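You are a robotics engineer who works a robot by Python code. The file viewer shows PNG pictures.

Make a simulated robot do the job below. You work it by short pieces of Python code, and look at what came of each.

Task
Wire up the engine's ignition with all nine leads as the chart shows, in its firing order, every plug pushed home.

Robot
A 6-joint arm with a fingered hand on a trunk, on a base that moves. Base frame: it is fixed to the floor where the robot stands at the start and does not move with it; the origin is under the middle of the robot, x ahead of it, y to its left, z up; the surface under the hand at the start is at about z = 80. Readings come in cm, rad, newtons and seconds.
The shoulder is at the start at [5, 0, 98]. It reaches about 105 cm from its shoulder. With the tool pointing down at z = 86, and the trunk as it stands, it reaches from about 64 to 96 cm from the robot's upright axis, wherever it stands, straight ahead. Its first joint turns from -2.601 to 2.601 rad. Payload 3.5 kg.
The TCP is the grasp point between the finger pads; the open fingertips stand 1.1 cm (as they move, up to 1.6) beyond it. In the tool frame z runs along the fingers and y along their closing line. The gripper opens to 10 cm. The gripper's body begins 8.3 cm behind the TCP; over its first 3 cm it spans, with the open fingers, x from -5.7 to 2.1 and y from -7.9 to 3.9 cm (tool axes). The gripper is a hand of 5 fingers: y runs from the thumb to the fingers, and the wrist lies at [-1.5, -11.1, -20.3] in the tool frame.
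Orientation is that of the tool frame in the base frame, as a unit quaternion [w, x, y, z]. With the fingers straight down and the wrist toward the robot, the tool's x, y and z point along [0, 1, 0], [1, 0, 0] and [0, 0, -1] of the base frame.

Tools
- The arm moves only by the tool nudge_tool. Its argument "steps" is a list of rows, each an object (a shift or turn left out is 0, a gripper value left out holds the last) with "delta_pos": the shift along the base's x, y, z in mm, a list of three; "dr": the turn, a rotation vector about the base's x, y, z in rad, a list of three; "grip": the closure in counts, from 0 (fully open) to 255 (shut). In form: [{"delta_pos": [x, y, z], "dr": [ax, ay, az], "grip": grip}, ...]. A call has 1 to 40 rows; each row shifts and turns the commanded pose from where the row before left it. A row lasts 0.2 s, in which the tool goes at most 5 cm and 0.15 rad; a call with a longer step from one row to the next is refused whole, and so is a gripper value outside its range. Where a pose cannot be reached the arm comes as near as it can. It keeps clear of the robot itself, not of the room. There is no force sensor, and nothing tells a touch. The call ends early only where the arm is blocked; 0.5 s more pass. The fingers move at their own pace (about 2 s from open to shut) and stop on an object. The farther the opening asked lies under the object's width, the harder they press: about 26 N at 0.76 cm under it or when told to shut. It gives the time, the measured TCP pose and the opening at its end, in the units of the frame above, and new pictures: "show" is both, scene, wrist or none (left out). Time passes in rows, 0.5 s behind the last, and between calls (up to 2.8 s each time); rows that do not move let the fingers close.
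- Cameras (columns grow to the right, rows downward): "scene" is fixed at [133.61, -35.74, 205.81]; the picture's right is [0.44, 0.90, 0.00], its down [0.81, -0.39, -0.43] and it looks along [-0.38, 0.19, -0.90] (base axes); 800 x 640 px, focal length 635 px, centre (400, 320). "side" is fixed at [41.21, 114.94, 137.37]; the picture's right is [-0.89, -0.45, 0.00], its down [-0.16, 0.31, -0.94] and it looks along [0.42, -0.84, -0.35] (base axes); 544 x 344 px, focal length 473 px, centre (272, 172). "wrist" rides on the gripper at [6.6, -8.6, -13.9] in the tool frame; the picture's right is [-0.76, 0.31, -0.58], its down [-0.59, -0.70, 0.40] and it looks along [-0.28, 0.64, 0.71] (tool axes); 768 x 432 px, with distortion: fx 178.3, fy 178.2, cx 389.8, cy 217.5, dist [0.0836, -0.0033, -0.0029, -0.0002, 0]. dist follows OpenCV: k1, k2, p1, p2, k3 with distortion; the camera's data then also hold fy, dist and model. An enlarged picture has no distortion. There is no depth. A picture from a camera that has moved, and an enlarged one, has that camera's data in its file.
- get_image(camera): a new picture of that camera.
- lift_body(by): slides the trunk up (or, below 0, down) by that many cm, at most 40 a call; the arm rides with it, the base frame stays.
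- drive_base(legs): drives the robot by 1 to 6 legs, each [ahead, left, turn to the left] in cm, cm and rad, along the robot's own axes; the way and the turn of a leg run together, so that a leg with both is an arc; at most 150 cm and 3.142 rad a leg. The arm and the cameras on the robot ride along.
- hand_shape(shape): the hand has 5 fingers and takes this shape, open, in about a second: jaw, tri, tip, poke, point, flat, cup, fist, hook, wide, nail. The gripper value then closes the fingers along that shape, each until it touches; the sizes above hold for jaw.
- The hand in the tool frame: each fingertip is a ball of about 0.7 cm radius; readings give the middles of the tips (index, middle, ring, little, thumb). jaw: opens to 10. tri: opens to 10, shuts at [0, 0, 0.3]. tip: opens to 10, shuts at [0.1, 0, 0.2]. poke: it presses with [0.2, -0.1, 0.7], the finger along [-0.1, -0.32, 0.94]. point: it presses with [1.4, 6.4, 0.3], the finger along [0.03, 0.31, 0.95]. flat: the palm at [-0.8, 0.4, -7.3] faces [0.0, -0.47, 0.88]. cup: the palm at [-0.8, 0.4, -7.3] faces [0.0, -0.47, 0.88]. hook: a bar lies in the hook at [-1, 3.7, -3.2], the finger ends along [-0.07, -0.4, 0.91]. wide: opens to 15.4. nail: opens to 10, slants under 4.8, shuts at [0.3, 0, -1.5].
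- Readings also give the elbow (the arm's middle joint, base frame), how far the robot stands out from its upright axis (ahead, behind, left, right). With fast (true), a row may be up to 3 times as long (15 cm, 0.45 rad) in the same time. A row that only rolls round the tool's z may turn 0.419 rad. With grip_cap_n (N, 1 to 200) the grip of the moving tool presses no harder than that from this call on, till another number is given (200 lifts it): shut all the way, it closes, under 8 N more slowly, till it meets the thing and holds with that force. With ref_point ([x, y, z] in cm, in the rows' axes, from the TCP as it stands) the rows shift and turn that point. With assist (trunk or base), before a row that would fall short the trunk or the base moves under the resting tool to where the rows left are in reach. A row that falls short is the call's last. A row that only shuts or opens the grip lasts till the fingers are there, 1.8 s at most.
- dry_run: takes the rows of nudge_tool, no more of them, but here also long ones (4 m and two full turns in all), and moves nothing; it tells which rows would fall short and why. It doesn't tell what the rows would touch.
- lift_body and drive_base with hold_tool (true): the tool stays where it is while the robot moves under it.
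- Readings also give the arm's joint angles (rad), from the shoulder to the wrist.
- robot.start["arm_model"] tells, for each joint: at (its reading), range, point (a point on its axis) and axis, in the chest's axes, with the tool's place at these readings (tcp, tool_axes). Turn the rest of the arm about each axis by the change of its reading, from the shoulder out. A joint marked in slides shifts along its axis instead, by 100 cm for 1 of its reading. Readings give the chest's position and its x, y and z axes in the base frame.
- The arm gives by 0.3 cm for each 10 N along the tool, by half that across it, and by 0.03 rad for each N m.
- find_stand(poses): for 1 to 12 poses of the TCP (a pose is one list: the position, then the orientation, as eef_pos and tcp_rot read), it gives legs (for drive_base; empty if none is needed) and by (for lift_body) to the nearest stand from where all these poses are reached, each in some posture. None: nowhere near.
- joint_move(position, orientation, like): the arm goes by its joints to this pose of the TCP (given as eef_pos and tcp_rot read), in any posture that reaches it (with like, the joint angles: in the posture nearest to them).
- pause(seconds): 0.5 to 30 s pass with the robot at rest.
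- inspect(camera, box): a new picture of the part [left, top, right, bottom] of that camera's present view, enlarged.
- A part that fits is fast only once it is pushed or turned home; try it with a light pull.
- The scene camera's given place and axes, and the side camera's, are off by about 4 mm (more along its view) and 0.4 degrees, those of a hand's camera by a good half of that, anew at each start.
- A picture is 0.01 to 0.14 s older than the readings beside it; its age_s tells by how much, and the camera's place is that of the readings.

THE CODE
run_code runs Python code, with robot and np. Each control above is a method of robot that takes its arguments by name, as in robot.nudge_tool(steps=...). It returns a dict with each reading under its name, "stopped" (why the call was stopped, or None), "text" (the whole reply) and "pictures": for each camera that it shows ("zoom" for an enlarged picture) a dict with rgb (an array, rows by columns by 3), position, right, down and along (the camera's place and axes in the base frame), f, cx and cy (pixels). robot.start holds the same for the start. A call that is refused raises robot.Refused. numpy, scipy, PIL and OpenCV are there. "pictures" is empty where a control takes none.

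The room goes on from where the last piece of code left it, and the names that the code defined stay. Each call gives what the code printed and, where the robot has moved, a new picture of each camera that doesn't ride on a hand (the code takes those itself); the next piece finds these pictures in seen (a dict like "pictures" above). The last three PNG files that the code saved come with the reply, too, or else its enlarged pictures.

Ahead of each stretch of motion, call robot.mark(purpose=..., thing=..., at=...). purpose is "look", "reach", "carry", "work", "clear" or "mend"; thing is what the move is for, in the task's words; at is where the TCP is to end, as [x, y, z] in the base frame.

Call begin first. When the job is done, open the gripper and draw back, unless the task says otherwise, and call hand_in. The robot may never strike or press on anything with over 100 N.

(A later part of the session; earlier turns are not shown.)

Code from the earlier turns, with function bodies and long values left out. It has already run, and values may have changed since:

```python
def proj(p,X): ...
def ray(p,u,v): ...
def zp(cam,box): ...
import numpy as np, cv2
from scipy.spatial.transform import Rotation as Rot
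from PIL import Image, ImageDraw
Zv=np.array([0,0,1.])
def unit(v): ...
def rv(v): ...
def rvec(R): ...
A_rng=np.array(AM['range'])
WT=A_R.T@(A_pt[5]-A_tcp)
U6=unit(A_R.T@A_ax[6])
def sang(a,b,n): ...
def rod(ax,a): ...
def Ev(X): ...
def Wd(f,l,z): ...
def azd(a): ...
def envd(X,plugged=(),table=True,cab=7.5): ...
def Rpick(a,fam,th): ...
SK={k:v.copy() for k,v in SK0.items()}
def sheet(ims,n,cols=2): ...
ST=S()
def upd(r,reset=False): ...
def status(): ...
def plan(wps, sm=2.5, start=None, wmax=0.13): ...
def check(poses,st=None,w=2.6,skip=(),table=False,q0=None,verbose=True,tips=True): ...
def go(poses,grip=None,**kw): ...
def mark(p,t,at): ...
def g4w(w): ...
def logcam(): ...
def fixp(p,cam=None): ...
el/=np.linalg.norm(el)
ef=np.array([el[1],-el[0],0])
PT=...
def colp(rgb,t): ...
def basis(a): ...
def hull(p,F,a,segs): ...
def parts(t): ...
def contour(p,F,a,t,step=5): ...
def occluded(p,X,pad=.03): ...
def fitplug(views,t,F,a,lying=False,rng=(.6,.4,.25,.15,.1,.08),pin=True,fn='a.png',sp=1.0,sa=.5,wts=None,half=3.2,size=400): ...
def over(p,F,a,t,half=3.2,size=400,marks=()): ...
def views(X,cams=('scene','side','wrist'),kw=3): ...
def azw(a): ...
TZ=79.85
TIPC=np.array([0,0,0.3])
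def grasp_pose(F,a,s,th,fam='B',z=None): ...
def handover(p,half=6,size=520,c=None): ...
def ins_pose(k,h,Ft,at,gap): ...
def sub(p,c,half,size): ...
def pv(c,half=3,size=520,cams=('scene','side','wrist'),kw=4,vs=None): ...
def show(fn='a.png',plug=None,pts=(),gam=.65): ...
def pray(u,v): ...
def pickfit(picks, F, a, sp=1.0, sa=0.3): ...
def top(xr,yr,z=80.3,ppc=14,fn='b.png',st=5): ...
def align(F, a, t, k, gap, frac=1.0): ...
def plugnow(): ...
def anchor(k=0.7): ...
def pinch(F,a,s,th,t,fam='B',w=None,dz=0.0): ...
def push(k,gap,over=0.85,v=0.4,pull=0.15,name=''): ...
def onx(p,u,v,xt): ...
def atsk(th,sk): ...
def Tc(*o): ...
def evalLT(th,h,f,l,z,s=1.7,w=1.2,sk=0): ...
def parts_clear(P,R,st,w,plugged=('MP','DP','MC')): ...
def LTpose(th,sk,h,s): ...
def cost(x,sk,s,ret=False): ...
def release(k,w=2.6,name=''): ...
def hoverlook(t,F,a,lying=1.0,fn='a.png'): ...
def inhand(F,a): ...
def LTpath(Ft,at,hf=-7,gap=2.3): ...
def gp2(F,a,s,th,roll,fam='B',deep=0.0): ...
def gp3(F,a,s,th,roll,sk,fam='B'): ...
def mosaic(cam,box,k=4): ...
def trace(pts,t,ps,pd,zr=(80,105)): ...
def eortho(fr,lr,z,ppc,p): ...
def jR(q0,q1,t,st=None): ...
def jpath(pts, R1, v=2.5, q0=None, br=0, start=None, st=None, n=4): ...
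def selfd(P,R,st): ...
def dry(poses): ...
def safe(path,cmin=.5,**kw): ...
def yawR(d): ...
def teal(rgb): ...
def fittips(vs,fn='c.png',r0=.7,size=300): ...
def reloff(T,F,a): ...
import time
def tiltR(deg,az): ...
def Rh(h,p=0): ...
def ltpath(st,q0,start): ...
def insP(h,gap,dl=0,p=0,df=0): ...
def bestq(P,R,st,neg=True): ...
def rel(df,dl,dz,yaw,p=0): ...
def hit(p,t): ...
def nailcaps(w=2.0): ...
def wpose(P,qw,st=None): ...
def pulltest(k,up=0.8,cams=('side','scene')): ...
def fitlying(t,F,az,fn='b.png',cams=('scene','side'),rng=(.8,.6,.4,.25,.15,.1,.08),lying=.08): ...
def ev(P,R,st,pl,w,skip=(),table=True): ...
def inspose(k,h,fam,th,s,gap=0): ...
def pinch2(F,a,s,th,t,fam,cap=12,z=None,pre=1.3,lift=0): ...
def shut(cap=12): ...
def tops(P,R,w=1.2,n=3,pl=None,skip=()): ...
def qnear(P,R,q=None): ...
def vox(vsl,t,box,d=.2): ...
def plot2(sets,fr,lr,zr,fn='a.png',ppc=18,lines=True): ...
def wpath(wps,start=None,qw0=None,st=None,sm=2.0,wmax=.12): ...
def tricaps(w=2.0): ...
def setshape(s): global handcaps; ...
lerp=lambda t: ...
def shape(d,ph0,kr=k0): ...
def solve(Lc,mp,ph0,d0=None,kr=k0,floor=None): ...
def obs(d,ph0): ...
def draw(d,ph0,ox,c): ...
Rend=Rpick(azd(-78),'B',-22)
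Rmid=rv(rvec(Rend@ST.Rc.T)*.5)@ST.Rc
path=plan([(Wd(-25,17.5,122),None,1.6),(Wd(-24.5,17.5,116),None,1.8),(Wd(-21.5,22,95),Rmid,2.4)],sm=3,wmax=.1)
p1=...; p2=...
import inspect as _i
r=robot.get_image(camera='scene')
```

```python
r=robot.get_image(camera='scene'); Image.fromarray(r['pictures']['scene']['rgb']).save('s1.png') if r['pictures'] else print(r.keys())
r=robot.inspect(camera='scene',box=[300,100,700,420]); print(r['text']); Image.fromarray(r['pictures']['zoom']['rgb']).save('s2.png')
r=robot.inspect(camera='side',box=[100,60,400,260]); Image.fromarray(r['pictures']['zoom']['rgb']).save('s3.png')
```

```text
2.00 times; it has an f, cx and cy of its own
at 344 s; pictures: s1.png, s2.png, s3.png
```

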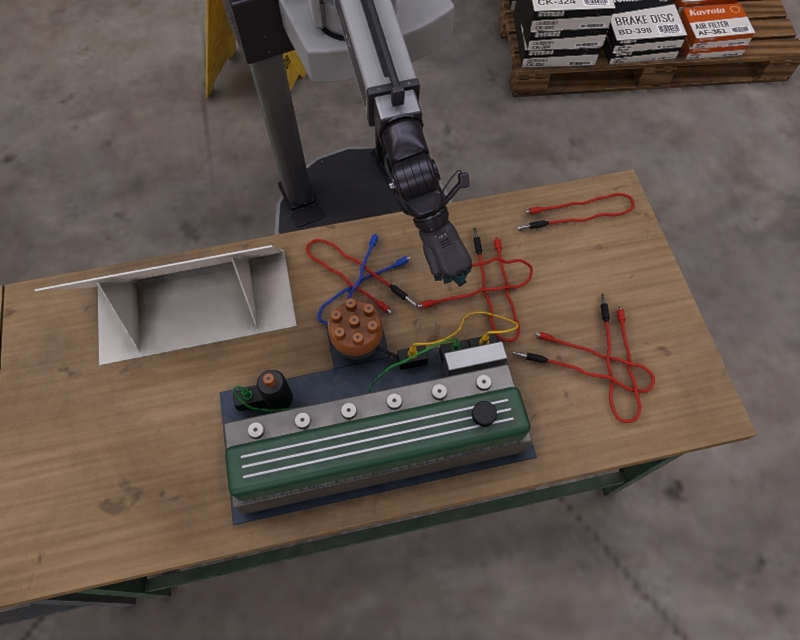

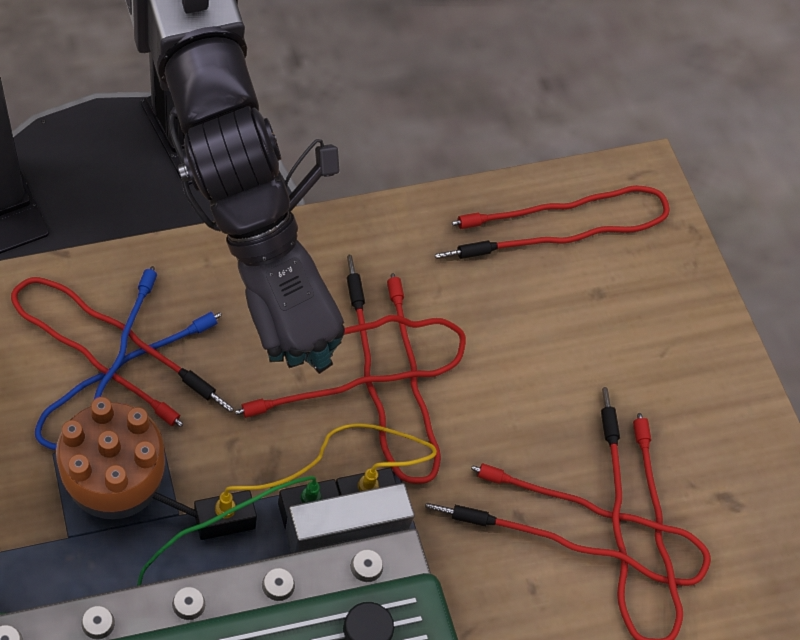

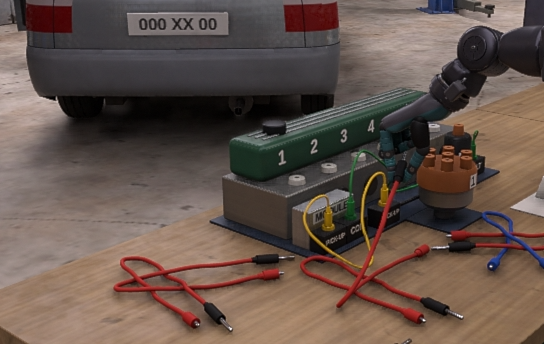

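```python
print(A_rng, TIPC, U6, WT)
Rend=Rpick(azd(-82),'B',-8); Pe=Wd(-28.8,22.5,81.5)
path=plan([(Wd(-27.5,22.3,86),Rend,2.0),(Pe,Rend,1.2)],sm=2.0)
print(safe(path,.3,w=1.0,table=True))
vs=views(ST.P,kw=2.0)
pv(ST.P+ST.R@np.array([0,0,-1.5]),6,vs=vs,size=480); show('a.png')
```

```text
[[-2.566  2.566]
 [ 0.663  2.409]
 [ 0.     0.   ]
 [ 0.     0.332]
 [-2.862  2.862]
 [-2.007  2.007]
 [-3.002  3.002]] [0.  0.  0.3] [0.    0.602 0.799] [ -1.495 -11.124 -20.292]
rows 12 clear (0.55, 'table', 'mid', 11) qmargin (np.float64(-0.062), 7, array([ 0.12,  1.21,  0.  , -0.01,  0.27, -0.58, -0.19])) jump 0.04 qend [ 0.12  1.14  0.   -0.01  0.3  -0.51 -0.22]
   self 4.42
False
at 344 s; pictures: a.png
```

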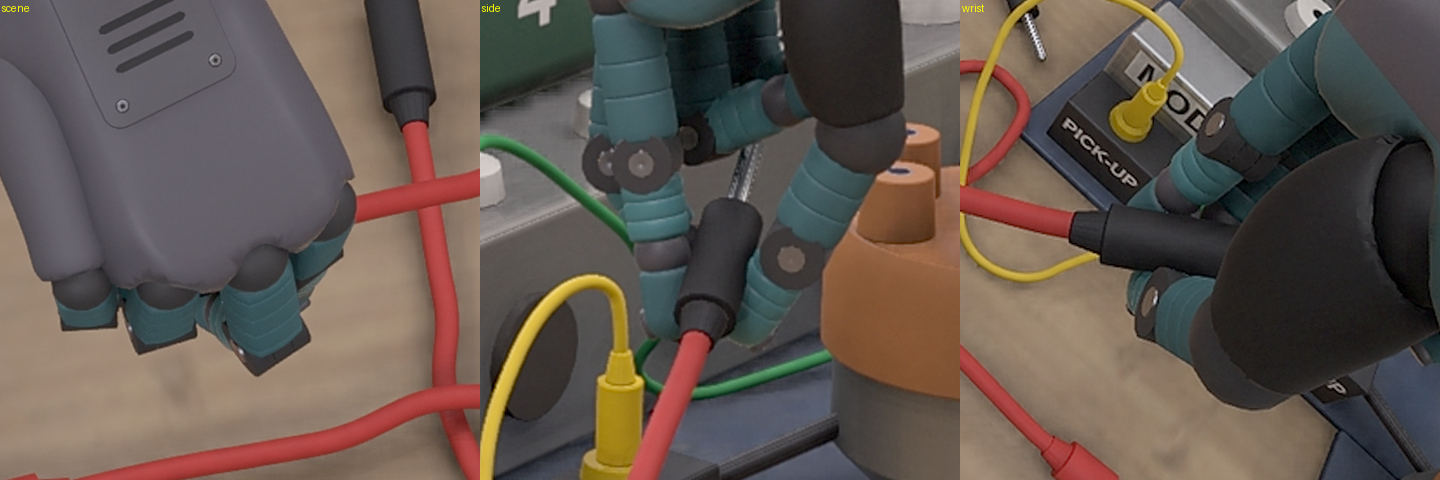

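```python
for f_,az_,th in [(-27.5,-82,-8),(-27.5,-90,-8),(-28,-90,0),(-28,-100,0),(-28.5,-100,5),(-28,-90,10)]:
    Rend=Rpick(azd(az_),'B',th); Pe=Wd(f_,22.5,81.5)
    path=plan([(Wd(f_+1.5,22.3,86),Rend,2.0),(Pe,Rend,1.2)],sm=2.0)
    print(f_,az_,th); check(path,w=1.0,table=True)
F,a=fitlying('red',Wd(-23,16,0)[:2],-104)[:2]
```

```text
-27.5 -82 -8
rows 11 clear (0.55, 'table', 'mid', 10) qmargin (np.float64(0.005), 6, array([ 0.13,  1.22,  0.  ,  0.  ,  0.27, -0.6 , -0.19])) jump 0.04 qend [ 0.12  1.15  0.    0.    0.3  -0.52 -0.22]
-27.5 -90 -8
rows 11 clear (0.55, 'table', 'mid', 10) qmargin (np.float64(-0.022), 6, array([ 0.09,  1.22,  0.  , -0.  ,  0.08, -0.56,  0.1 ])) jump 0.08 qend [ 0.08  1.15  0.   -0.    0.09 -0.49  0.1 ]
-28 -90 0
rows 12 clear (0.57, 'table', 'thb', 11) qmargin (np.float64(-0.033), 7, array([ 0.03,  1.22,  0.  , -0.01, -0.19, -0.59,  0.3 ])) jump 0.11 qend [ 0.02  1.15  0.   -0.   -0.22 -0.52  0.34]
-28 -100 0
rows 12 clear (0.57, 'table', 'thb', 11) qmargin (np.float64(-0.02), 6, array([-0.01,  1.25,  0.  , -0.  , -0.36, -0.67,  0.6 ])) jump 0.17 qend [-0.03  1.15  0.   -0.   -0.43 -0.59  0.69]
-28.5 -100 5
rows 12 clear (0.57, 'table', 'thb', 11) qmargin (np.float64(-0.013), 5, array([-0.02,  1.28,  0.  , -0.  , -0.39, -0.72,  0.55])) jump 0.18 qend [-0.07  1.16  0.    0.   -0.55 -0.66  0.77]
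-28 -90 10
rows 12 clear (0.54, 'table', 'idx', 11) qmargin (np.float64(0.002), 6, array([-0.04,  1.25,  0.  ,  0.  , -0.44, -0.69,  0.45])) jump 0.15 qend [-0.06  1.16  0.    0.   -0.52 -0.62  0.55]
red [80.285 -5.178 80.667] E [-22.79   15.357  80.667] az eng -86.7 el -0.2 [('scene', 41, 0.002), ('side', 22, 0.024)]
at 344 s; pictures: b.png
```

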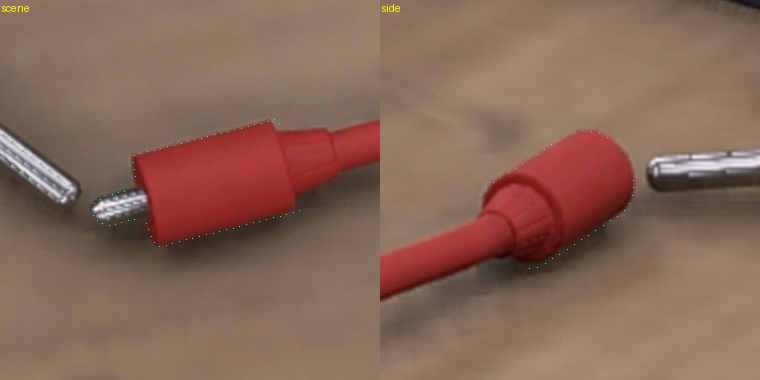

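```python
Rend=Rpick(azd(-78),'B',-8); Pe=Wd(-27.6,22.5,81.4)
path=plan([(Wd(-26,22.3,86),Rend,2.0),(Pe,Rend,1.2)],sm=2.0)
if safe(path,.3,w=1.0,table=True):
    mark('mend','lay the red lead back on the bench',Pe)
    go(path)
    vs=views(ST.P,kw=2.0); pv(ST.P,7,vs=vs,size=480); show('a.png')
```

```text
rows 12 clear (0.45, 'table', 'mid', 11) qmargin (np.float64(0.022), 7, array([ 0.14,  1.22,  0.  ,  0.  ,  0.35, -0.61, -0.33])) jump 0.04 qend [ 0.14  1.15  0.    0.01  0.39 -0.55 -0.37]
   self 4.41
t 347.4 P [77.12  2.83 81.57] E [-27.741  22.401  81.57 ] err [-0.16  -0.063  0.17 ] rerr [-0.005  0.     0.003] w 0.36 stopped None
   q [ 0.134  1.154  0.     0.005  0.377 -0.555 -0.361] stand [-86.869  12.086 121.11 ] -0.035 idx [0.9  0.91 0.27] thb [ 0.15 -0.71  0.2 ]
at 349 s; pictures: scene, side, a.png
```

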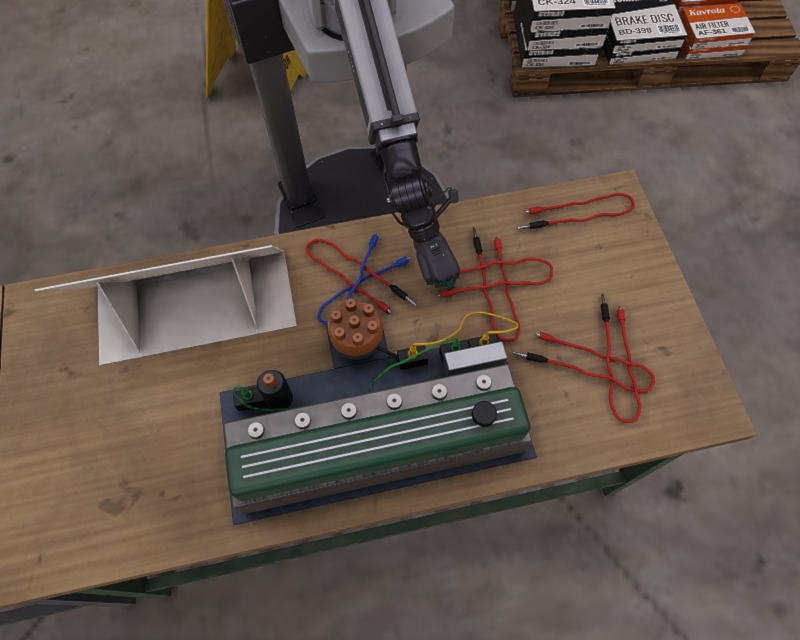

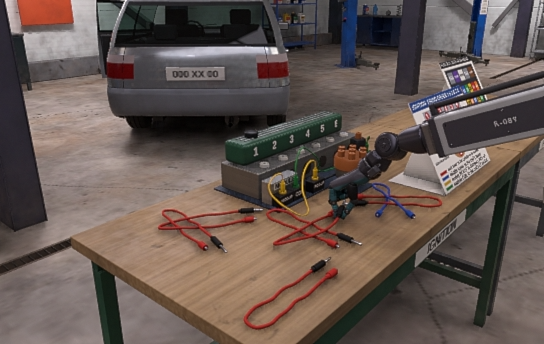

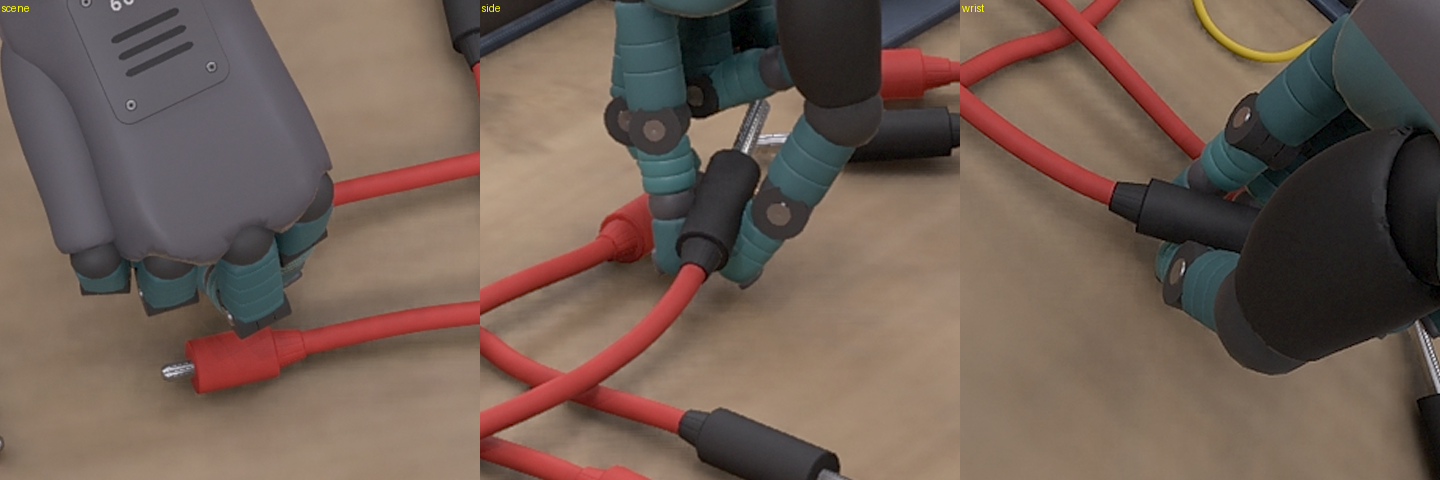

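```python
mark('clear','red lead',ST.Pc+Zv*4.5)
r=robot.nudge_tool(steps=[{'grip':g4w(2.2)},{},{}]); upd(r); status()
path=plan([(ST.Pc+Zv*4.5,None,1.2)],sm=1.5); check(path,w=2.2,table=True); 
if dry(path): go(path)
vs=views(Wd(-26,22,81),kw=2.0); pv(Wd(-26,22,81),7,vs=vs,size=480); show('a.png')
```

```text
t 351.1 P [77.09  2.84 81.55] E [-27.773  22.404  81.55 ] err [-0.19  -0.053  0.15 ] rerr [-0.009  0.002  0.003] w 2.02 stopped None
   q [ 0.134  1.154  0.     0.005  0.375 -0.553 -0.361] stand [-86.879  12.084 121.11 ] -0.035 idx [0.79 1.82 0.35] thb [-0.01 -1.91  0.3 ]
rows 6 clear (0.77, 'table', 'mid', 0) qmargin (np.float64(-0.05), 5, array([ 0.14,  1.24,  0.  , -0.01,  0.34, -0.63, -0.31])) jump 0.02 qend [ 0.14  1.24  0.   -0.01  0.34 -0.63 -0.31]
DRY: would fall short: row 3, 4, 6 (row 3: joint 3 at its end (1 is at the shoulder); short by 1.1 cm and 0.0 rad; the last pose is in reach with the trunk moved by -35.0 cm; with assist the robot looks for a place from which the rows are in reach)
fingertips at the last pose, as now bent (base frame): [[79.1, 3.7, 85.6], [79.0, 2.0, 85.5], [75.6, 0.0, 89.6], [75.6, -1.0, 90.3], [75.4, 3.0, 85.6]]
at 351 s; pictures: scene, side, a.png
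```

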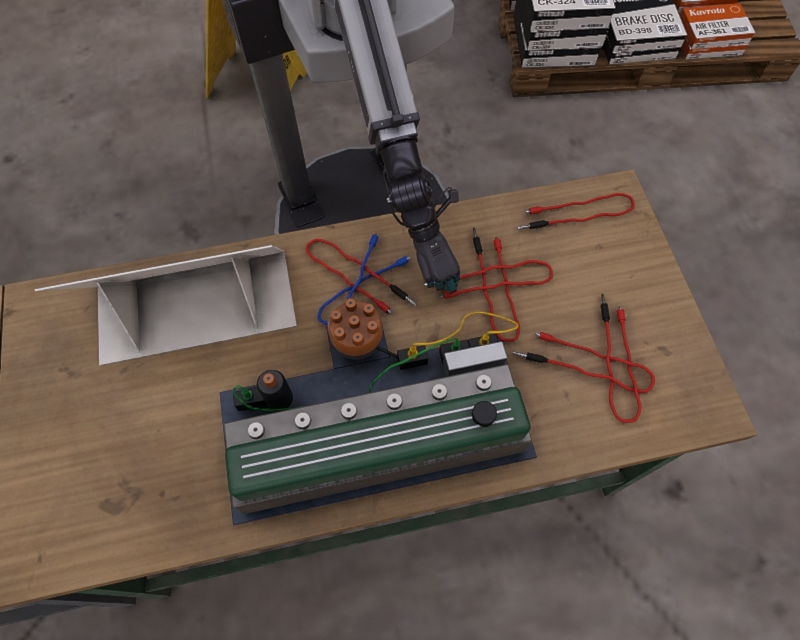

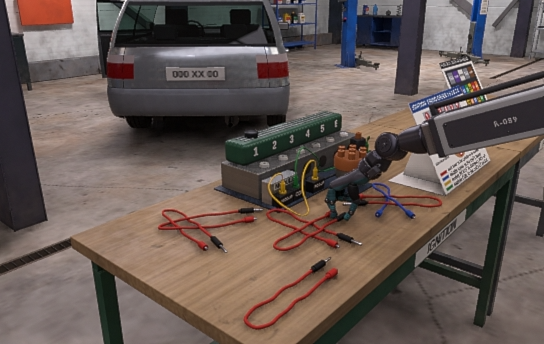

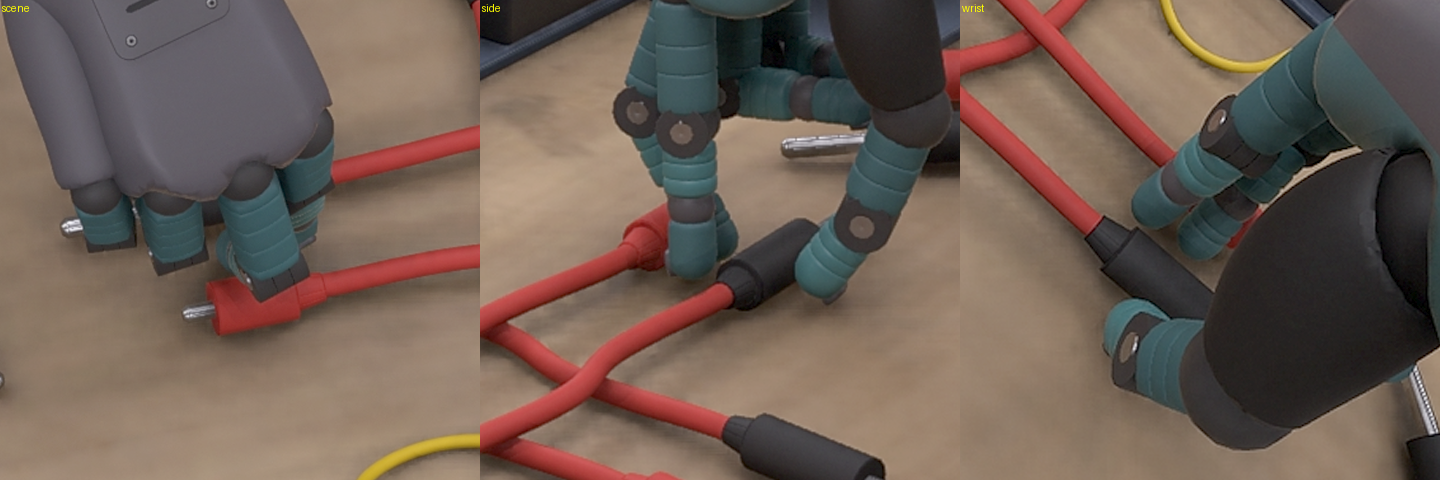

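```python
Fr,ar=fitlying('red',Wd(-24,20,0)[:2],-100,fn='b.png',cams=('scene',))[:2]
vs=views(Wd(-27.5,21,81),kw=2.5)
Fb,ab,info,ims=fitplug(vs,'black',Wd(-27.8,19.5,TZ+.8),azd(-85),lying=.08,fn='a.png'); print(Ev(Fb),azw(ab)+13.7,info)
print(ST.tips)
```

```text
red [80.241  0.4   80.662] E [-24.139  20.77   80.662] az eng -89.2 el 0.6 [('scene', 33, 0.016)]
[[-27.771  20.113  80.661]] -89.63804182938613 [('scene', 5, 0.043), ('side', 20, 0.022), ('wrist', 21, 0.023)]
[[ 0.79  1.82  0.35]
 [-0.81  1.88  0.29]
 [-2.46 -1.6  -4.09]
 [-3.35 -1.67 -4.82]
 [-0.01 -1.91  0.3 ]]
at 351 s; pictures: b.png, a.png
```

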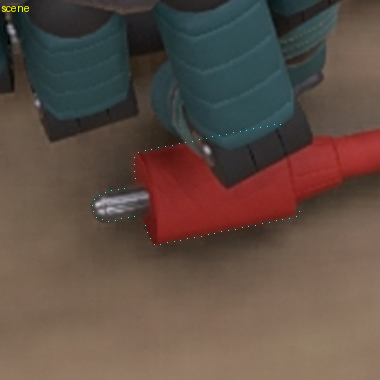

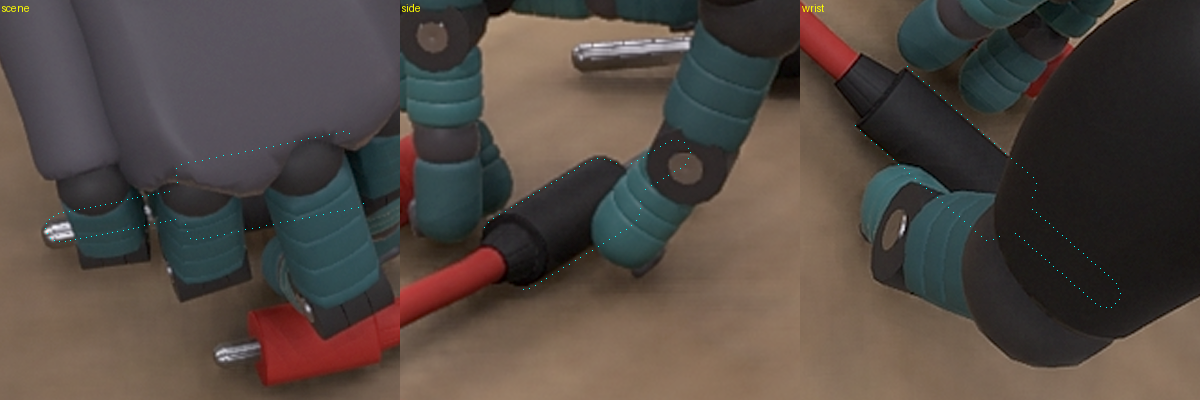

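```python
lib16='''
class Rod:
    # chain from the held plug's front face to the free plug's pin tip; lengths in cm, forces in units of cable weight per cm
    def __init__(s,first='red',Lc=15.5,mp=8.,leg=18.5,gapw=4.0,nl=9,nb=5,tors=.8):
        second='black' if first=='red' else ('red' if first=='black' else 'blue')
        L0=PT[first]['Lb']+.9; L1=PT[second]['Lb']+.9
        turn=np.pi/(nb+1); lb=gapw/np.sin(turn*np.arange(1,nb+1)).sum()
        s.L=np.r_[L0,np.full(nl,leg/nl),np.full(nb,lb),np.full(nl,leg/nl),L1,PT[second]['Lp']]
        s.n=len(s.L); s.rest=np.zeros(s.n); s.rest[1+nl:1+nl+nb+1]=turn
        s.k=np.r_[0,Lc**3/((s.L[1:]+s.L[:-1])/2)]; s.k[1]=Lc**3/(leg/nl); s.k[-2]=s.k[1]; s.k[-1]=1e6
        s.m=s.L.copy(); s.m[-2]=mp*(1.4 if second=='black' else 1); s.m[-1]=1.0; s.m[0]=0
        s.r=np.full(s.n+1,.35); s.r[-2]=.8; s.r[-3]=.65; s.r[-1]=.3; s.r[:2]=-9; s.tors=tors; s.Q=[np.eye(3) for i in range(s.n)]; s.Xp=None
    def fk(s,F,R0,Q):
        # frame: x along the cable away from the held plug, y toward the inner side
        X=[F];Rs=[];R=R0
        for i in range(s.n):
            R=R@rod(Zv,s.rest[i])@Q[i]; Rs.append(R); X.append(X[-1]+s.L[i]*R[:,0])
        return np.array(X),np.array(Rs)
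    def sdf(s,X,pl):
        D=envd(X,pl,True); ks=[k for k in D if k!='s'+s.skip]; return np.min([D[k] for k in ks],0)
    def settle(s,F,a,inner,pl=(),skip='',it=40,mu=.5,end=None):
        s.skip=skip; x=-unit(a); y=unit(inner-x*(inner@x)); R0=np.stack([x,y,np.cross(x,y)],1); n=s.n; kc=400.
        for t in range(it):
            X,Rs=s.fk(F,R0,s.Q); th=Rot.from_matrix(s.Q).as_rotvec(); K=s.k[:,None]*np.array([s.tors,1,1])
            J=np.zeros((n+1,3,n,3))
            for i in range(1,n): J[i+1:,:,i,:]=np.cross(Rs[i].T[None],(X[i+1:]-X[i])[:,None]).transpose(0,2,1)
            J=J.reshape(n+1,3,3*n); wv=np.r_[s.m,0]/2+np.r_[0,s.m]/2
            g=(K*th).ravel()+np.einsum('i,ij->j',wv,J[:,2]); H=np.diag(K.ravel()+150.)
            e=np.eye(3)*.02; d=s.sdf(np.vstack([X,X+e[0],X+e[1],X+e[2]]),pl).reshape(4,-1); nr=(d[1:]-d[0]).T/.02; pen=s.r-d[0]
            if s.Xp is None: s.Xp=X.copy()
            for i in np.where(pen>-.25)[0]:
                nn=unit(nr[i]+1e-9); Jn=nn@J[i]; fn=kc*max(pen[i],0); g-=fn*Jn; H+=kc*(1 if pen[i]>0 else .15)*np.outer(Jn,Jn)
                if fn>0 and mu:
                    T=np.eye(3)-np.outer(nn,nn); u=T@(X[i]-s.Xp[i]); c=mu*min(fn,30)/max(np.linalg.norm(u),.03); Jt=T@J[i]; g+=c*u@Jt; H+=c*Jt.T@Jt
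            if end is not None:
                for i,P in((n-1,end[0]),(n-2,end[0]-end[1]*s.L[-2])): g+=3000*(X[i]-P)@J[i]; H+=3000*J[i].T@J[i]
                if len(end)>2:
                    Jr=np.zeros((3,n,3)); Jr[:,1:n-1,:]=Rs[1:n-1].transpose(1,0,2); Jr=end[1]@Jr.reshape(3,-1); an=sang(end[2],Rs[n-2][:,1],end[1]); g+=2e4*an*Jr; H+=2e4*np.outer(Jr,Jr)
            dq=-np.linalg.solve(H,g); mx=np.linalg.norm(J@dq,axis=1).max(); dq*=min(1,.6/max(mx,1e-9))
            dq=dq.reshape(n,3); dq[0]=0; s.Q=[q@m for q,m in zip(s.Q,Rot.from_rotvec(dq).as_matrix())]
            if mx<.003: break
        s.X,s.Rs=s.fk(F,R0,s.Q); s.Xp=s.X.copy(); th=Rot.from_matrix(s.Q).as_rotvec(); s.M=s.Rs[1]@(s.k[1]*np.array([s.tors,1,1])*th[1]); s.M2=s.Rs[-2]@(s.k[-2]*np.array([s.tors,1,1])*th[-2])
        return s.X
    def info(s):
        a=s.Rs[-1][:,0]; return 'free plug F',Ev(s.X[-2])[0].round(1).tolist(),'az',round(azw(a)+13.7),'el',round(np.degrees(np.arcsin(a[2]))),'top',Ev(s.X[s.X[:,2].argmax()])[0].round(1).tolist(),'M',np.round([s.M@ef,s.M@el,s.M[2]]).tolist()
def drawrods(Xs,fn='a.png',cams=('scene','side'),boxes={'scene':(200,170,680,500),'side':(120,60,460,290)},pics=None):
    ims=[]
    for c in cams:
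        p=fixp((pics or seen)[c],c); b=boxes[c]; k=760/(b[2]-b[0]); im=Image.fromarray(p['rgb']).crop(b).resize((760,int((b[3]-b[1])*k)),Image.LANCZOS); d=ImageDraw.Draw(im)
        for j,X in enumerate(Xs):
            uv=(proj(p,X)-np.array(b[:2]))*k; col=[(0,255,255),(255,0,255),(255,255,0),(0,255,0),(255,128,0),(255,255,255)][j%6]; d.line([tuple(x) for x in uv],fill=col,width=2); d.line([tuple(x) for x in uv[-3:-1]],fill=col,width=7)
        ims.append(im)
    o=Image.new('RGB',(760*len(ims),max(i.height for i in ims)))
    for j,i in enumerate(ims): o.paste(i,(760*j,0))
    o.save(fn)
'''
open('lib16.py','w').write(lib16); exec(lib16)
t0=time.time(); Xs=[]
for first,k,az_ in [('red','T6',90),('red','T6',-90),('red','T2',-150),('black','C3',90),('black','C2',135)]:
    rd=Rod(first); rd.settle(SK[k],-Zv,azd(az_),ST.plugged,k,it=200,mu=0); print(first,k,az_,rd.info(),round(time.time()-t0,1)); Xs.append(rd.X)
drawrods(Xs)
```

```text
red T6 90 ('free plug F', [-12.8, 5.4, 83.1], 'az', -87, 'el', -68, 'top', [-13.2, 13.8, 106.8], 'M', [-471.0, -2.0, -0.0]) 1.6
red T6 -90 ('free plug F', [-13.0, -5.0, 83.2], 'az', 89, 'el', -67, 'top', [-13.2, -13.8, 106.7], 'M', [473.0, -3.0, -0.0]) 3.3
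red T2 -150 ('free plug F', [-19.9, -5.7, 83.1], 'az', 32, 'el', -68, 'top', [-27.0, -10.2, 106.8], 'M', [236.0, -409.0, -0.0]) 4.9
black C3 90 ('free plug F', [0.0, 3.3, 89.6], 'az', -90, 'el', -49, 'top', [0.0, 15.6, 109.5], 'M', [-288.0, -0.0, 0.0]) 5.1
black C2 135 ('free plug F', [0.8, 12.4, 89.6], 'az', -45, 'el', -49, 'top', [-7.9, 21.1, 109.5], 'M', [-204.0, -204.0, 0.0]) 5.4
at 351 s; pictures: a.png
```

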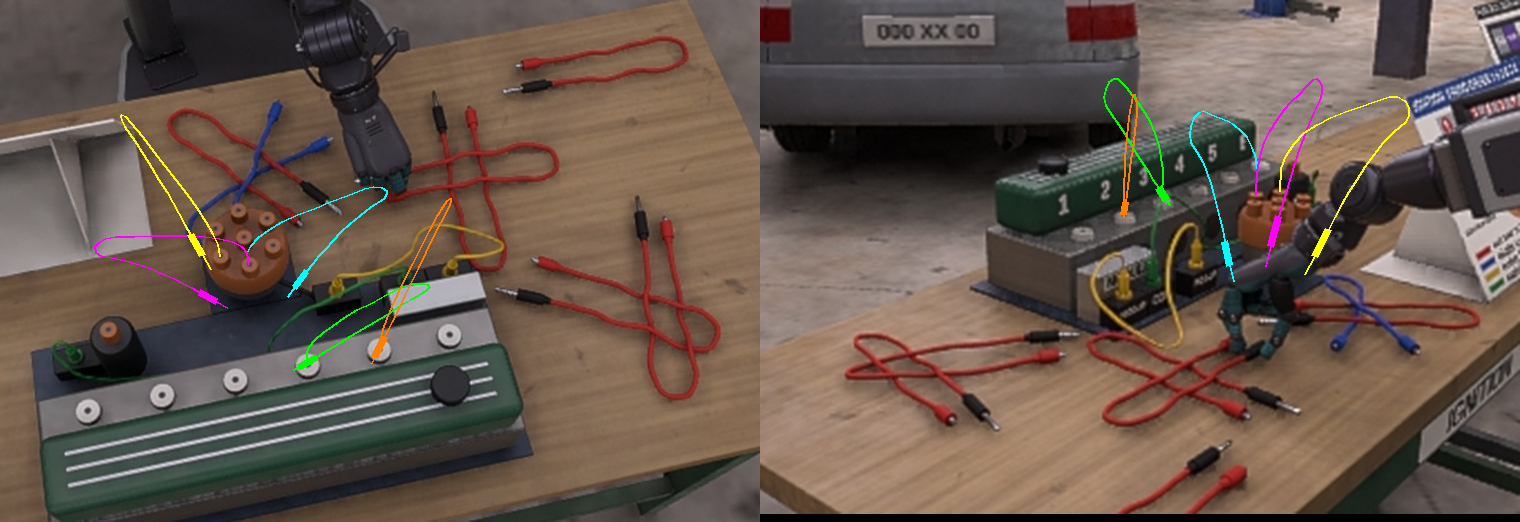

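```python
lib17='''
TI=np.array([.8,1.5,.33]); TM=np.array([-.82,1.5,.28]); TT=np.array([0,-1.55,.28])
def trigrasp(F,a,s,th,fam='B',z=None,tup=0.0):
    # thumb and the lower finger level and on the plug's axis; the thumb s behind the front face
    a=unit(a); R=Rpick(a,fam,th); lo=TI if fam=='B' else TM; n=unit(np.cross(Zv,a)); up=np.cross(a,n); d=R@(lo-TT)
    sg=np.sign(d@n); ro=-sg*(np.arctan2(d@up,abs(d@n))+tup/3.05); R=rv(a*ro)@R; m=R@(lo+TT)/2
    P=F-a*(s+(R@TT-m)@a)-m
    if z is not None: P=P+Zv*(z-(P+m)[2])
    return P,R
'''
open('lib17.py','w').write(lib17); exec(lib17)
Fr2=Fr+ef*1.25
Pg,Rg=trigrasp(Fr2,ar,1.4,40,'B',z=TZ+1.0)
for n_,t_ in(('I',TI),('M',TM),('T',TT)): X=Pg+Rg@t_; print(n_,Ev(X)[0],'s',round((Fr2-X)@ar,2))
print(ev(Pg,Rg,ST.st,ST.plugged,2.2)); print(tops(Pg,Rg,2.2))
at=Rg.T@ar; Ft=Rg.T@(Fr2+Zv*.1-Pg); print(at,Ft)
for h in(-30,-15,0,15,30,45,60):
    P,R=ins_pose('T6',h,Ft,at,-0.95-0.7); print(h,Ev(P+R@WT)[0].round(1),'inner',round(azw(R@Rg.T@(-ef))+13.7),ev(P,R,ST.st,ST.plugged,1.5,skip=('sT6',)))
```

```text
I [-21.359  22.766  80.847] s 1.98
M [-21.539  21.566  81.922] s 0.77
T [-24.453  22.153  80.853] s 1.4
([[0.08, -1.26, -0.93, 0.99]], [0.4, 0.4], 6.5, (0.15, 'table', 'thb'))
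[('table', 0.15, 'thb'), ('boxes', 8.14, 'idx'), ('sMP', 9.03, 'idx')]
[-0.766 -0.     0.643] [-0.828 -0.044  1.47 ]
-30 [-22.4  18.2 104.3] inner 70 ([[0.14, -1.08, -1.27, 2.82]], [0.18, 0.63], 6.0, (-0.95, 'sT5', 'lit'))
-15 [-26.8  15.1 104.3] inner 85 ([[0.1, -1.11, -1.0, 2.69]], [0.31, 0.48], 6.3, (-1.23, 'sT1', 'lit'))
0 [-30.3  11.1 104.3] inner 100 ([[0.06, -1.1, -0.7, 2.53]], [0.32, 0.32], 6.5, (-0.95, 'sT1', 'lit'))
15 [-32.6   6.3 104.3] inner 115 ([[0.05, -0.94, -0.4, 2.2]], [0.23, 0.23], 6.4, (-0.66, 'sT4', 'lit'))
30 [-33.5   1.1 104.3] inner 130 ([[0.05, -0.04, -0.21, 1.14]], [0.23, -0.24], 6.0, (-0.96, 'sT4', 'lit'))
45 [-33.1  -4.2 104.3] inner 145 ([[0.06, 0.89, -0.39, 0.07]], [0.32, -0.07], 5.4, (-0.43, 'sT4', 'lit'))
60 [-31.3  -9.3 104.3] inner 160 ([[0.1, 1.07, -0.67, -0.26]], [0.49, 0.12], 4.7, (-0.97, 'chart', 'boom'))
at 351 s; pictures: none, as the robot has not moved
```

```python
P0=ST.Pc.copy()
Ph=Pg+Zv*2.6
path=plan([(P0+ef*.9,None,.4),(P0+ef*1.3+Zv*1.6,None,.7),(P0+ef*2.4+Zv*3.2,None,1.0),(Ph,Rg,1.2)],sm=1.5)
if safe(path,.3,w=3.0,table=True):
    mark('reach','red plug of the lead for cylinder 6',Ph)
    go(path,grip={0:g4w(3.5),7:g4w(2.4)})
    anchor(); vs=views(Fr2,kw=2.5)
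    F,a,info,ims=fitplug(vs,'red',Fr2,ar,lying=.08,fn=None,size=380,rng=(.9,.6,.4,.25,.15,.1,.08)); print(Ev(F),azw(a)+13.7,info)
    sheet([handover(p,size=380) for p in vs]+ims,'a.png',3)
```

```text
rows 16 clear (0.45, 'table', 'mid', 0) qmargin (np.float64(0.038), 0, array([ 0.14,  1.15,  0.  ,  0.01,  0.39, -0.55, -0.37])) jump 0.28 qend [-0.24  1.14  0.    0.07 -1.24 -0.94  0.94]
   self 4.71
t 355.4 P [81.68  1.58 84.06] E [-23.015  22.253  84.06 ] err [-0.07  -0.086  0.122] rerr [ 0.002 -0.005  0.003] w 2.55 stopped None
   q [-0.237  1.136  0.     0.068 -1.237 -0.937  0.939] stand [-86.859  12.13  121.11 ] -0.035 idx [0.91 1.87 0.27] thb [ 0.01 -2.06  0.23]
anchor: cam-tcp [ 0.029  0.051 -0.226] Pc [81.711  1.624 83.944]
[[-22.383  20.943  80.606]] -83.66028381469383 [('scene', 26, 0.013), ('side', 5, 0.024), ('wrist', 28, 0.02)]
at 355 s; pictures: scene, side, a.png
```

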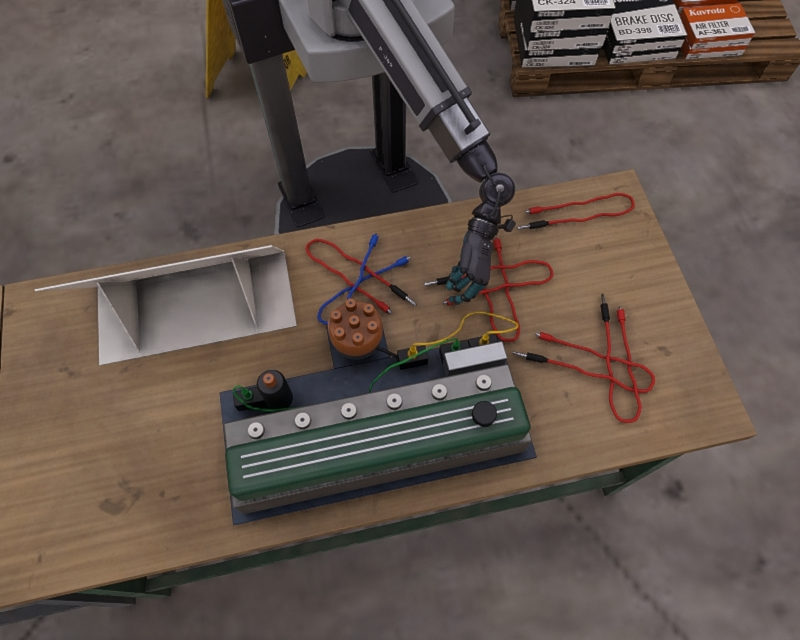

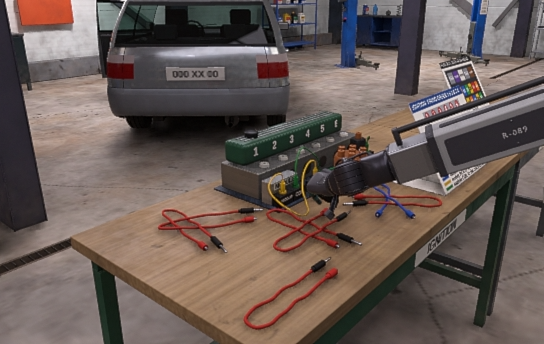

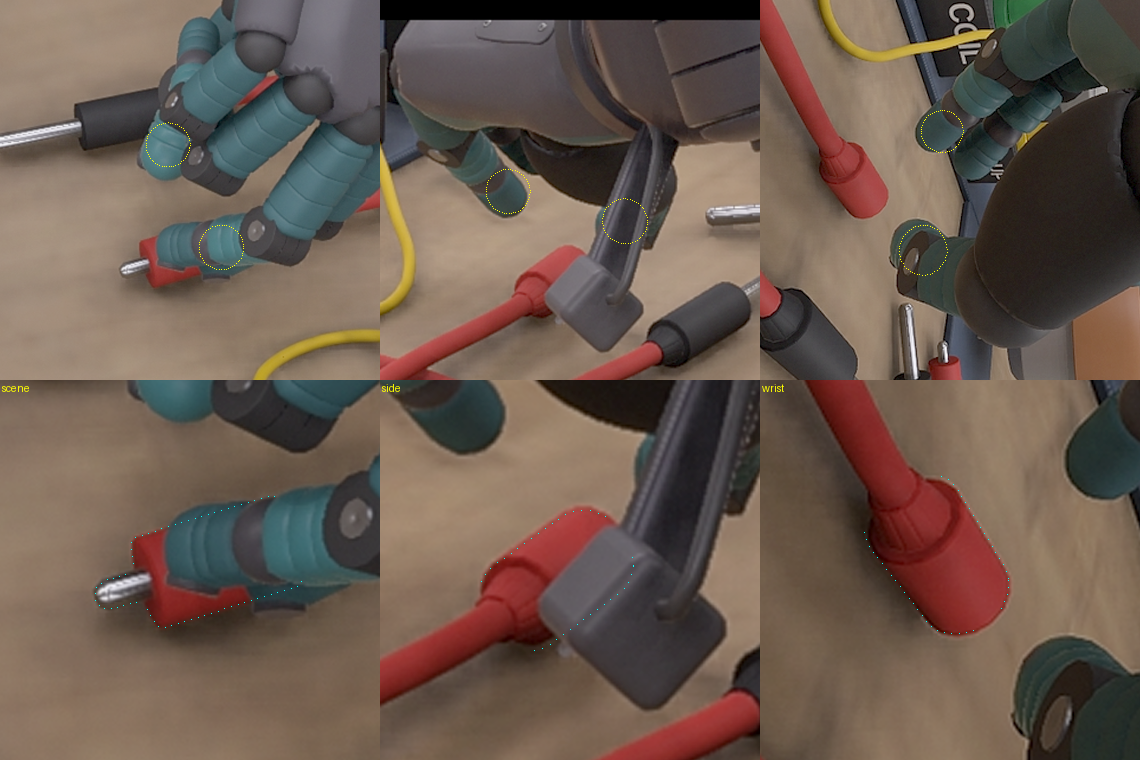

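```python
vs=views(ST.P-Zv*1,kw=3.0)
T=fittips(vs,'c.png')
print(ST.P,ST.Pc,ST.tips)
for j,X in zip((0,4),T): print('minus commanded',X-(ST.Pc+ST.Rc@ST.tips[j]))
```

```text
tip 0 [83.767  2.084 83.604] r 0.875 minus reading [ 0.038  0.436 -0.015] [23, 13]
tip 4 [79.91   1.636 83.261] r 0.716 minus reading [ 0.204 -0.245 -0.244] [31, 4, 13]
[81.68  1.58 84.06] [81.711  1.624 83.944] [[ 0.91  1.87  0.27]
 [-0.87  1.86  0.44]
 [-2.38 -1.69 -4.05]
 [-3.35 -1.67 -4.82]
 [ 0.01 -2.06  0.23]]
minus commanded [0.007 0.395 0.104]
minus commanded [ 0.174 -0.29  -0.132]
at 355 s; pictures: c.png
```

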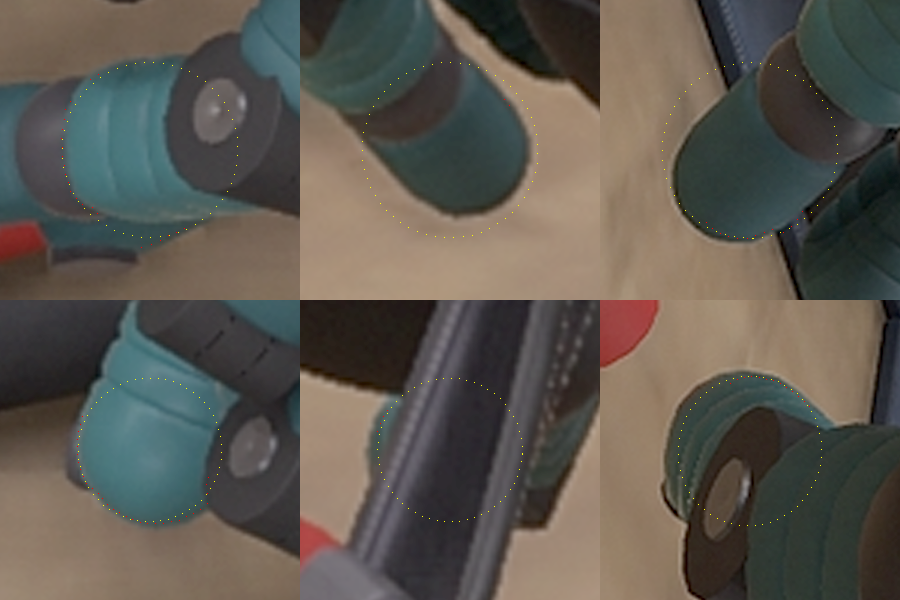

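```python
def trirays(rs):
    A=np.zeros((3,3));b=np.zeros(3)
    for o,d in rs: d=unit(d); M=np.eye(3)-np.outer(d,d); A+=M;b+=M@o
    X=np.linalg.solve(A,b); return X,[round(float(np.linalg.norm(np.cross(X-o,unit(d)))),2) for o,d in rs]
for j,X,pk in((0,T[0],[(1,168,153),(2,135,178)]),(4,T[1],[(0,150,156),(2,138,145),(1,142,152)])):
    Y,e=trirays([ray(sub(vs[i],X,1.5,300),u+.5,v+.5) for i,u,v in pk]); print(j,Y,e,'minus reading',Y-(ST.P+ST.R@ST.tips[j]),'minus cmd',Y-(ST.Pc+ST.Rc@ST.tips[j]))
```

```text
0 [83.869  1.284 83.222] [0.0, 0.0] minus reading [ 0.14  -0.364 -0.397] minus cmd [ 0.11  -0.405 -0.277]
4 [79.96   1.631 83.176] [0.02, 0.04, 0.04] minus reading [ 0.254 -0.25  -0.33 ] minus cmd [ 0.224 -0.295 -0.218]
at 355 s; pictures: none, as the robot has not moved
```

```python
ST.dl=np.array([.17,-.35,-.25]); Fr,ar=F.copy(),unit(a*[1,1,0]); Fr[2]=TZ+.8
Pg,Rg=trigrasp(Fr,ar,1.4,40,'B',z=TZ+.9,tup=.1); Pg=Pg-ST.dl
path=plan([(Pg+Zv*1.3,Rg,1.0),(Pg,Rg,.6)],sm=1.5)
check(path,w=2.5,table=True)
if dry(path):
    mark('reach','red plug of the lead for cylinder 6',Pg); go(path)
    vs=views(ST.P,kw=3.5); pv(Fr-ar*1.2,3,vs=vs,size=500); show('a.png',(Fr,ar,'red'),pts=[ST.Pc+ST.Rc@ST.tips[j]+ST.dl for j in(0,1,4)])
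```

```text
rows 5 clear (0.33, 'table', 'thb', 4) qmargin (np.float64(0.314), 1, array([-0.23,  1.12,  0.  ,  0.06, -1.23, -0.85,  0.89])) jump 0.06 qend [-0.22  1.1   0.    0.07 -1.24 -0.83  0.9 ]
t 356.7 P [81.93  2.01 81.52] E [-22.873  22.73   81.52 ] err [-0.044 -0.071  0.031] rerr [-0.001  0.005 -0.007] w 2.55 stopped None
   q [-0.223  1.101  0.     0.068 -1.234 -0.841  0.895] stand [-86.869  12.127 121.11 ] -0.035 idx [0.91 1.87 0.27] thb [ 0.01 -2.06  0.23]
at 357 s; pictures: scene, side, a.png
```

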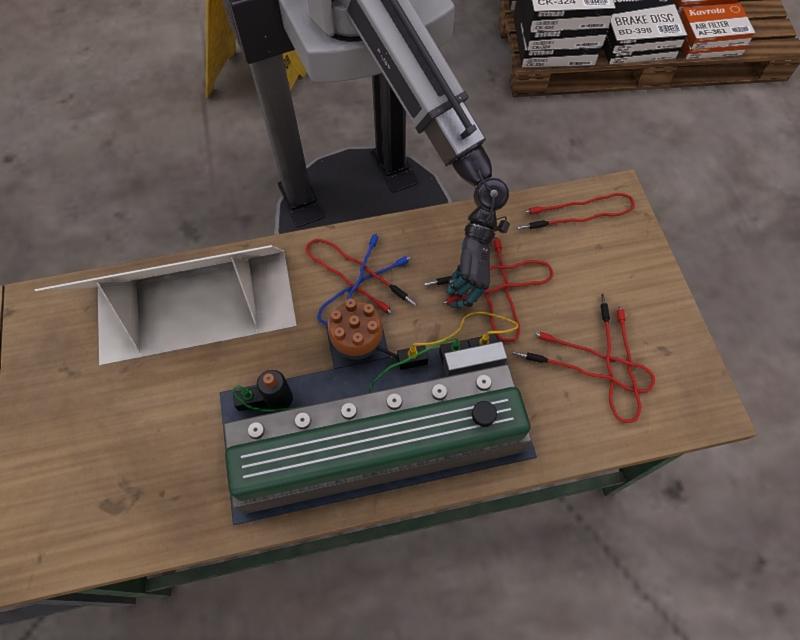

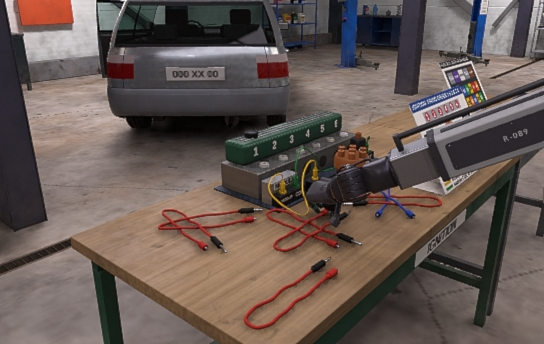

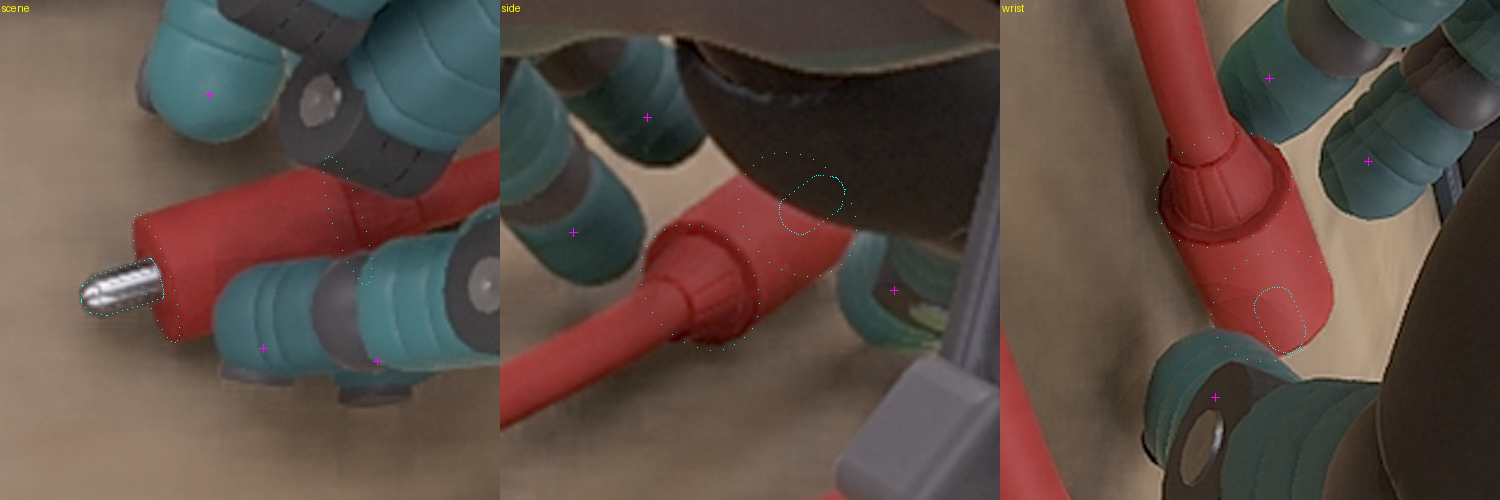

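```python
go([(ST.Pc+np.array([.15,0,-.07]),ST.Rc)])
shut(16); print(ST.tips)
ST.t='red'
vs=views(ST.P,kw=3.5); pv(Fr-ar*1.2,3,vs=vs,size=500); show('a.png',(Fr,ar,'red'))
```

```text
t 357.1 P [82.07  2.1  81.41] E [-22.758  22.85   81.41 ] err [-0.054  0.019 -0.009] rerr [-0.001  0.005 -0.007] w 2.55 stopped None
   q [-0.223  1.101  0.     0.07  -1.234 -0.841  0.894] stand [-86.869  12.127 121.12 ] -0.035 idx [0.91 1.87 0.27] thb [ 0.01 -2.06  0.23]
t 358.8 P [82.07  2.09 81.41] E [-22.756  22.841  81.41 ] err [-0.054  0.009 -0.009] rerr [-0.001  0.005 -0.007] w 1.09 stopped None
   q [-0.223  1.101  0.     0.07  -1.234 -0.841  0.895] stand [-86.869  12.127 121.11 ] -0.035 idx [0.83 1.41 0.34] thb [-0.01 -1.22  0.22]
[[ 0.83  1.41  0.34]
 [-0.89  0.79  0.35]
 [-2.38 -1.9  -4.7 ]
 [-3.1  -1.71 -5.73]
 [-0.01 -1.22  0.22]]
at 359 s; pictures: scene, side, a.png
```

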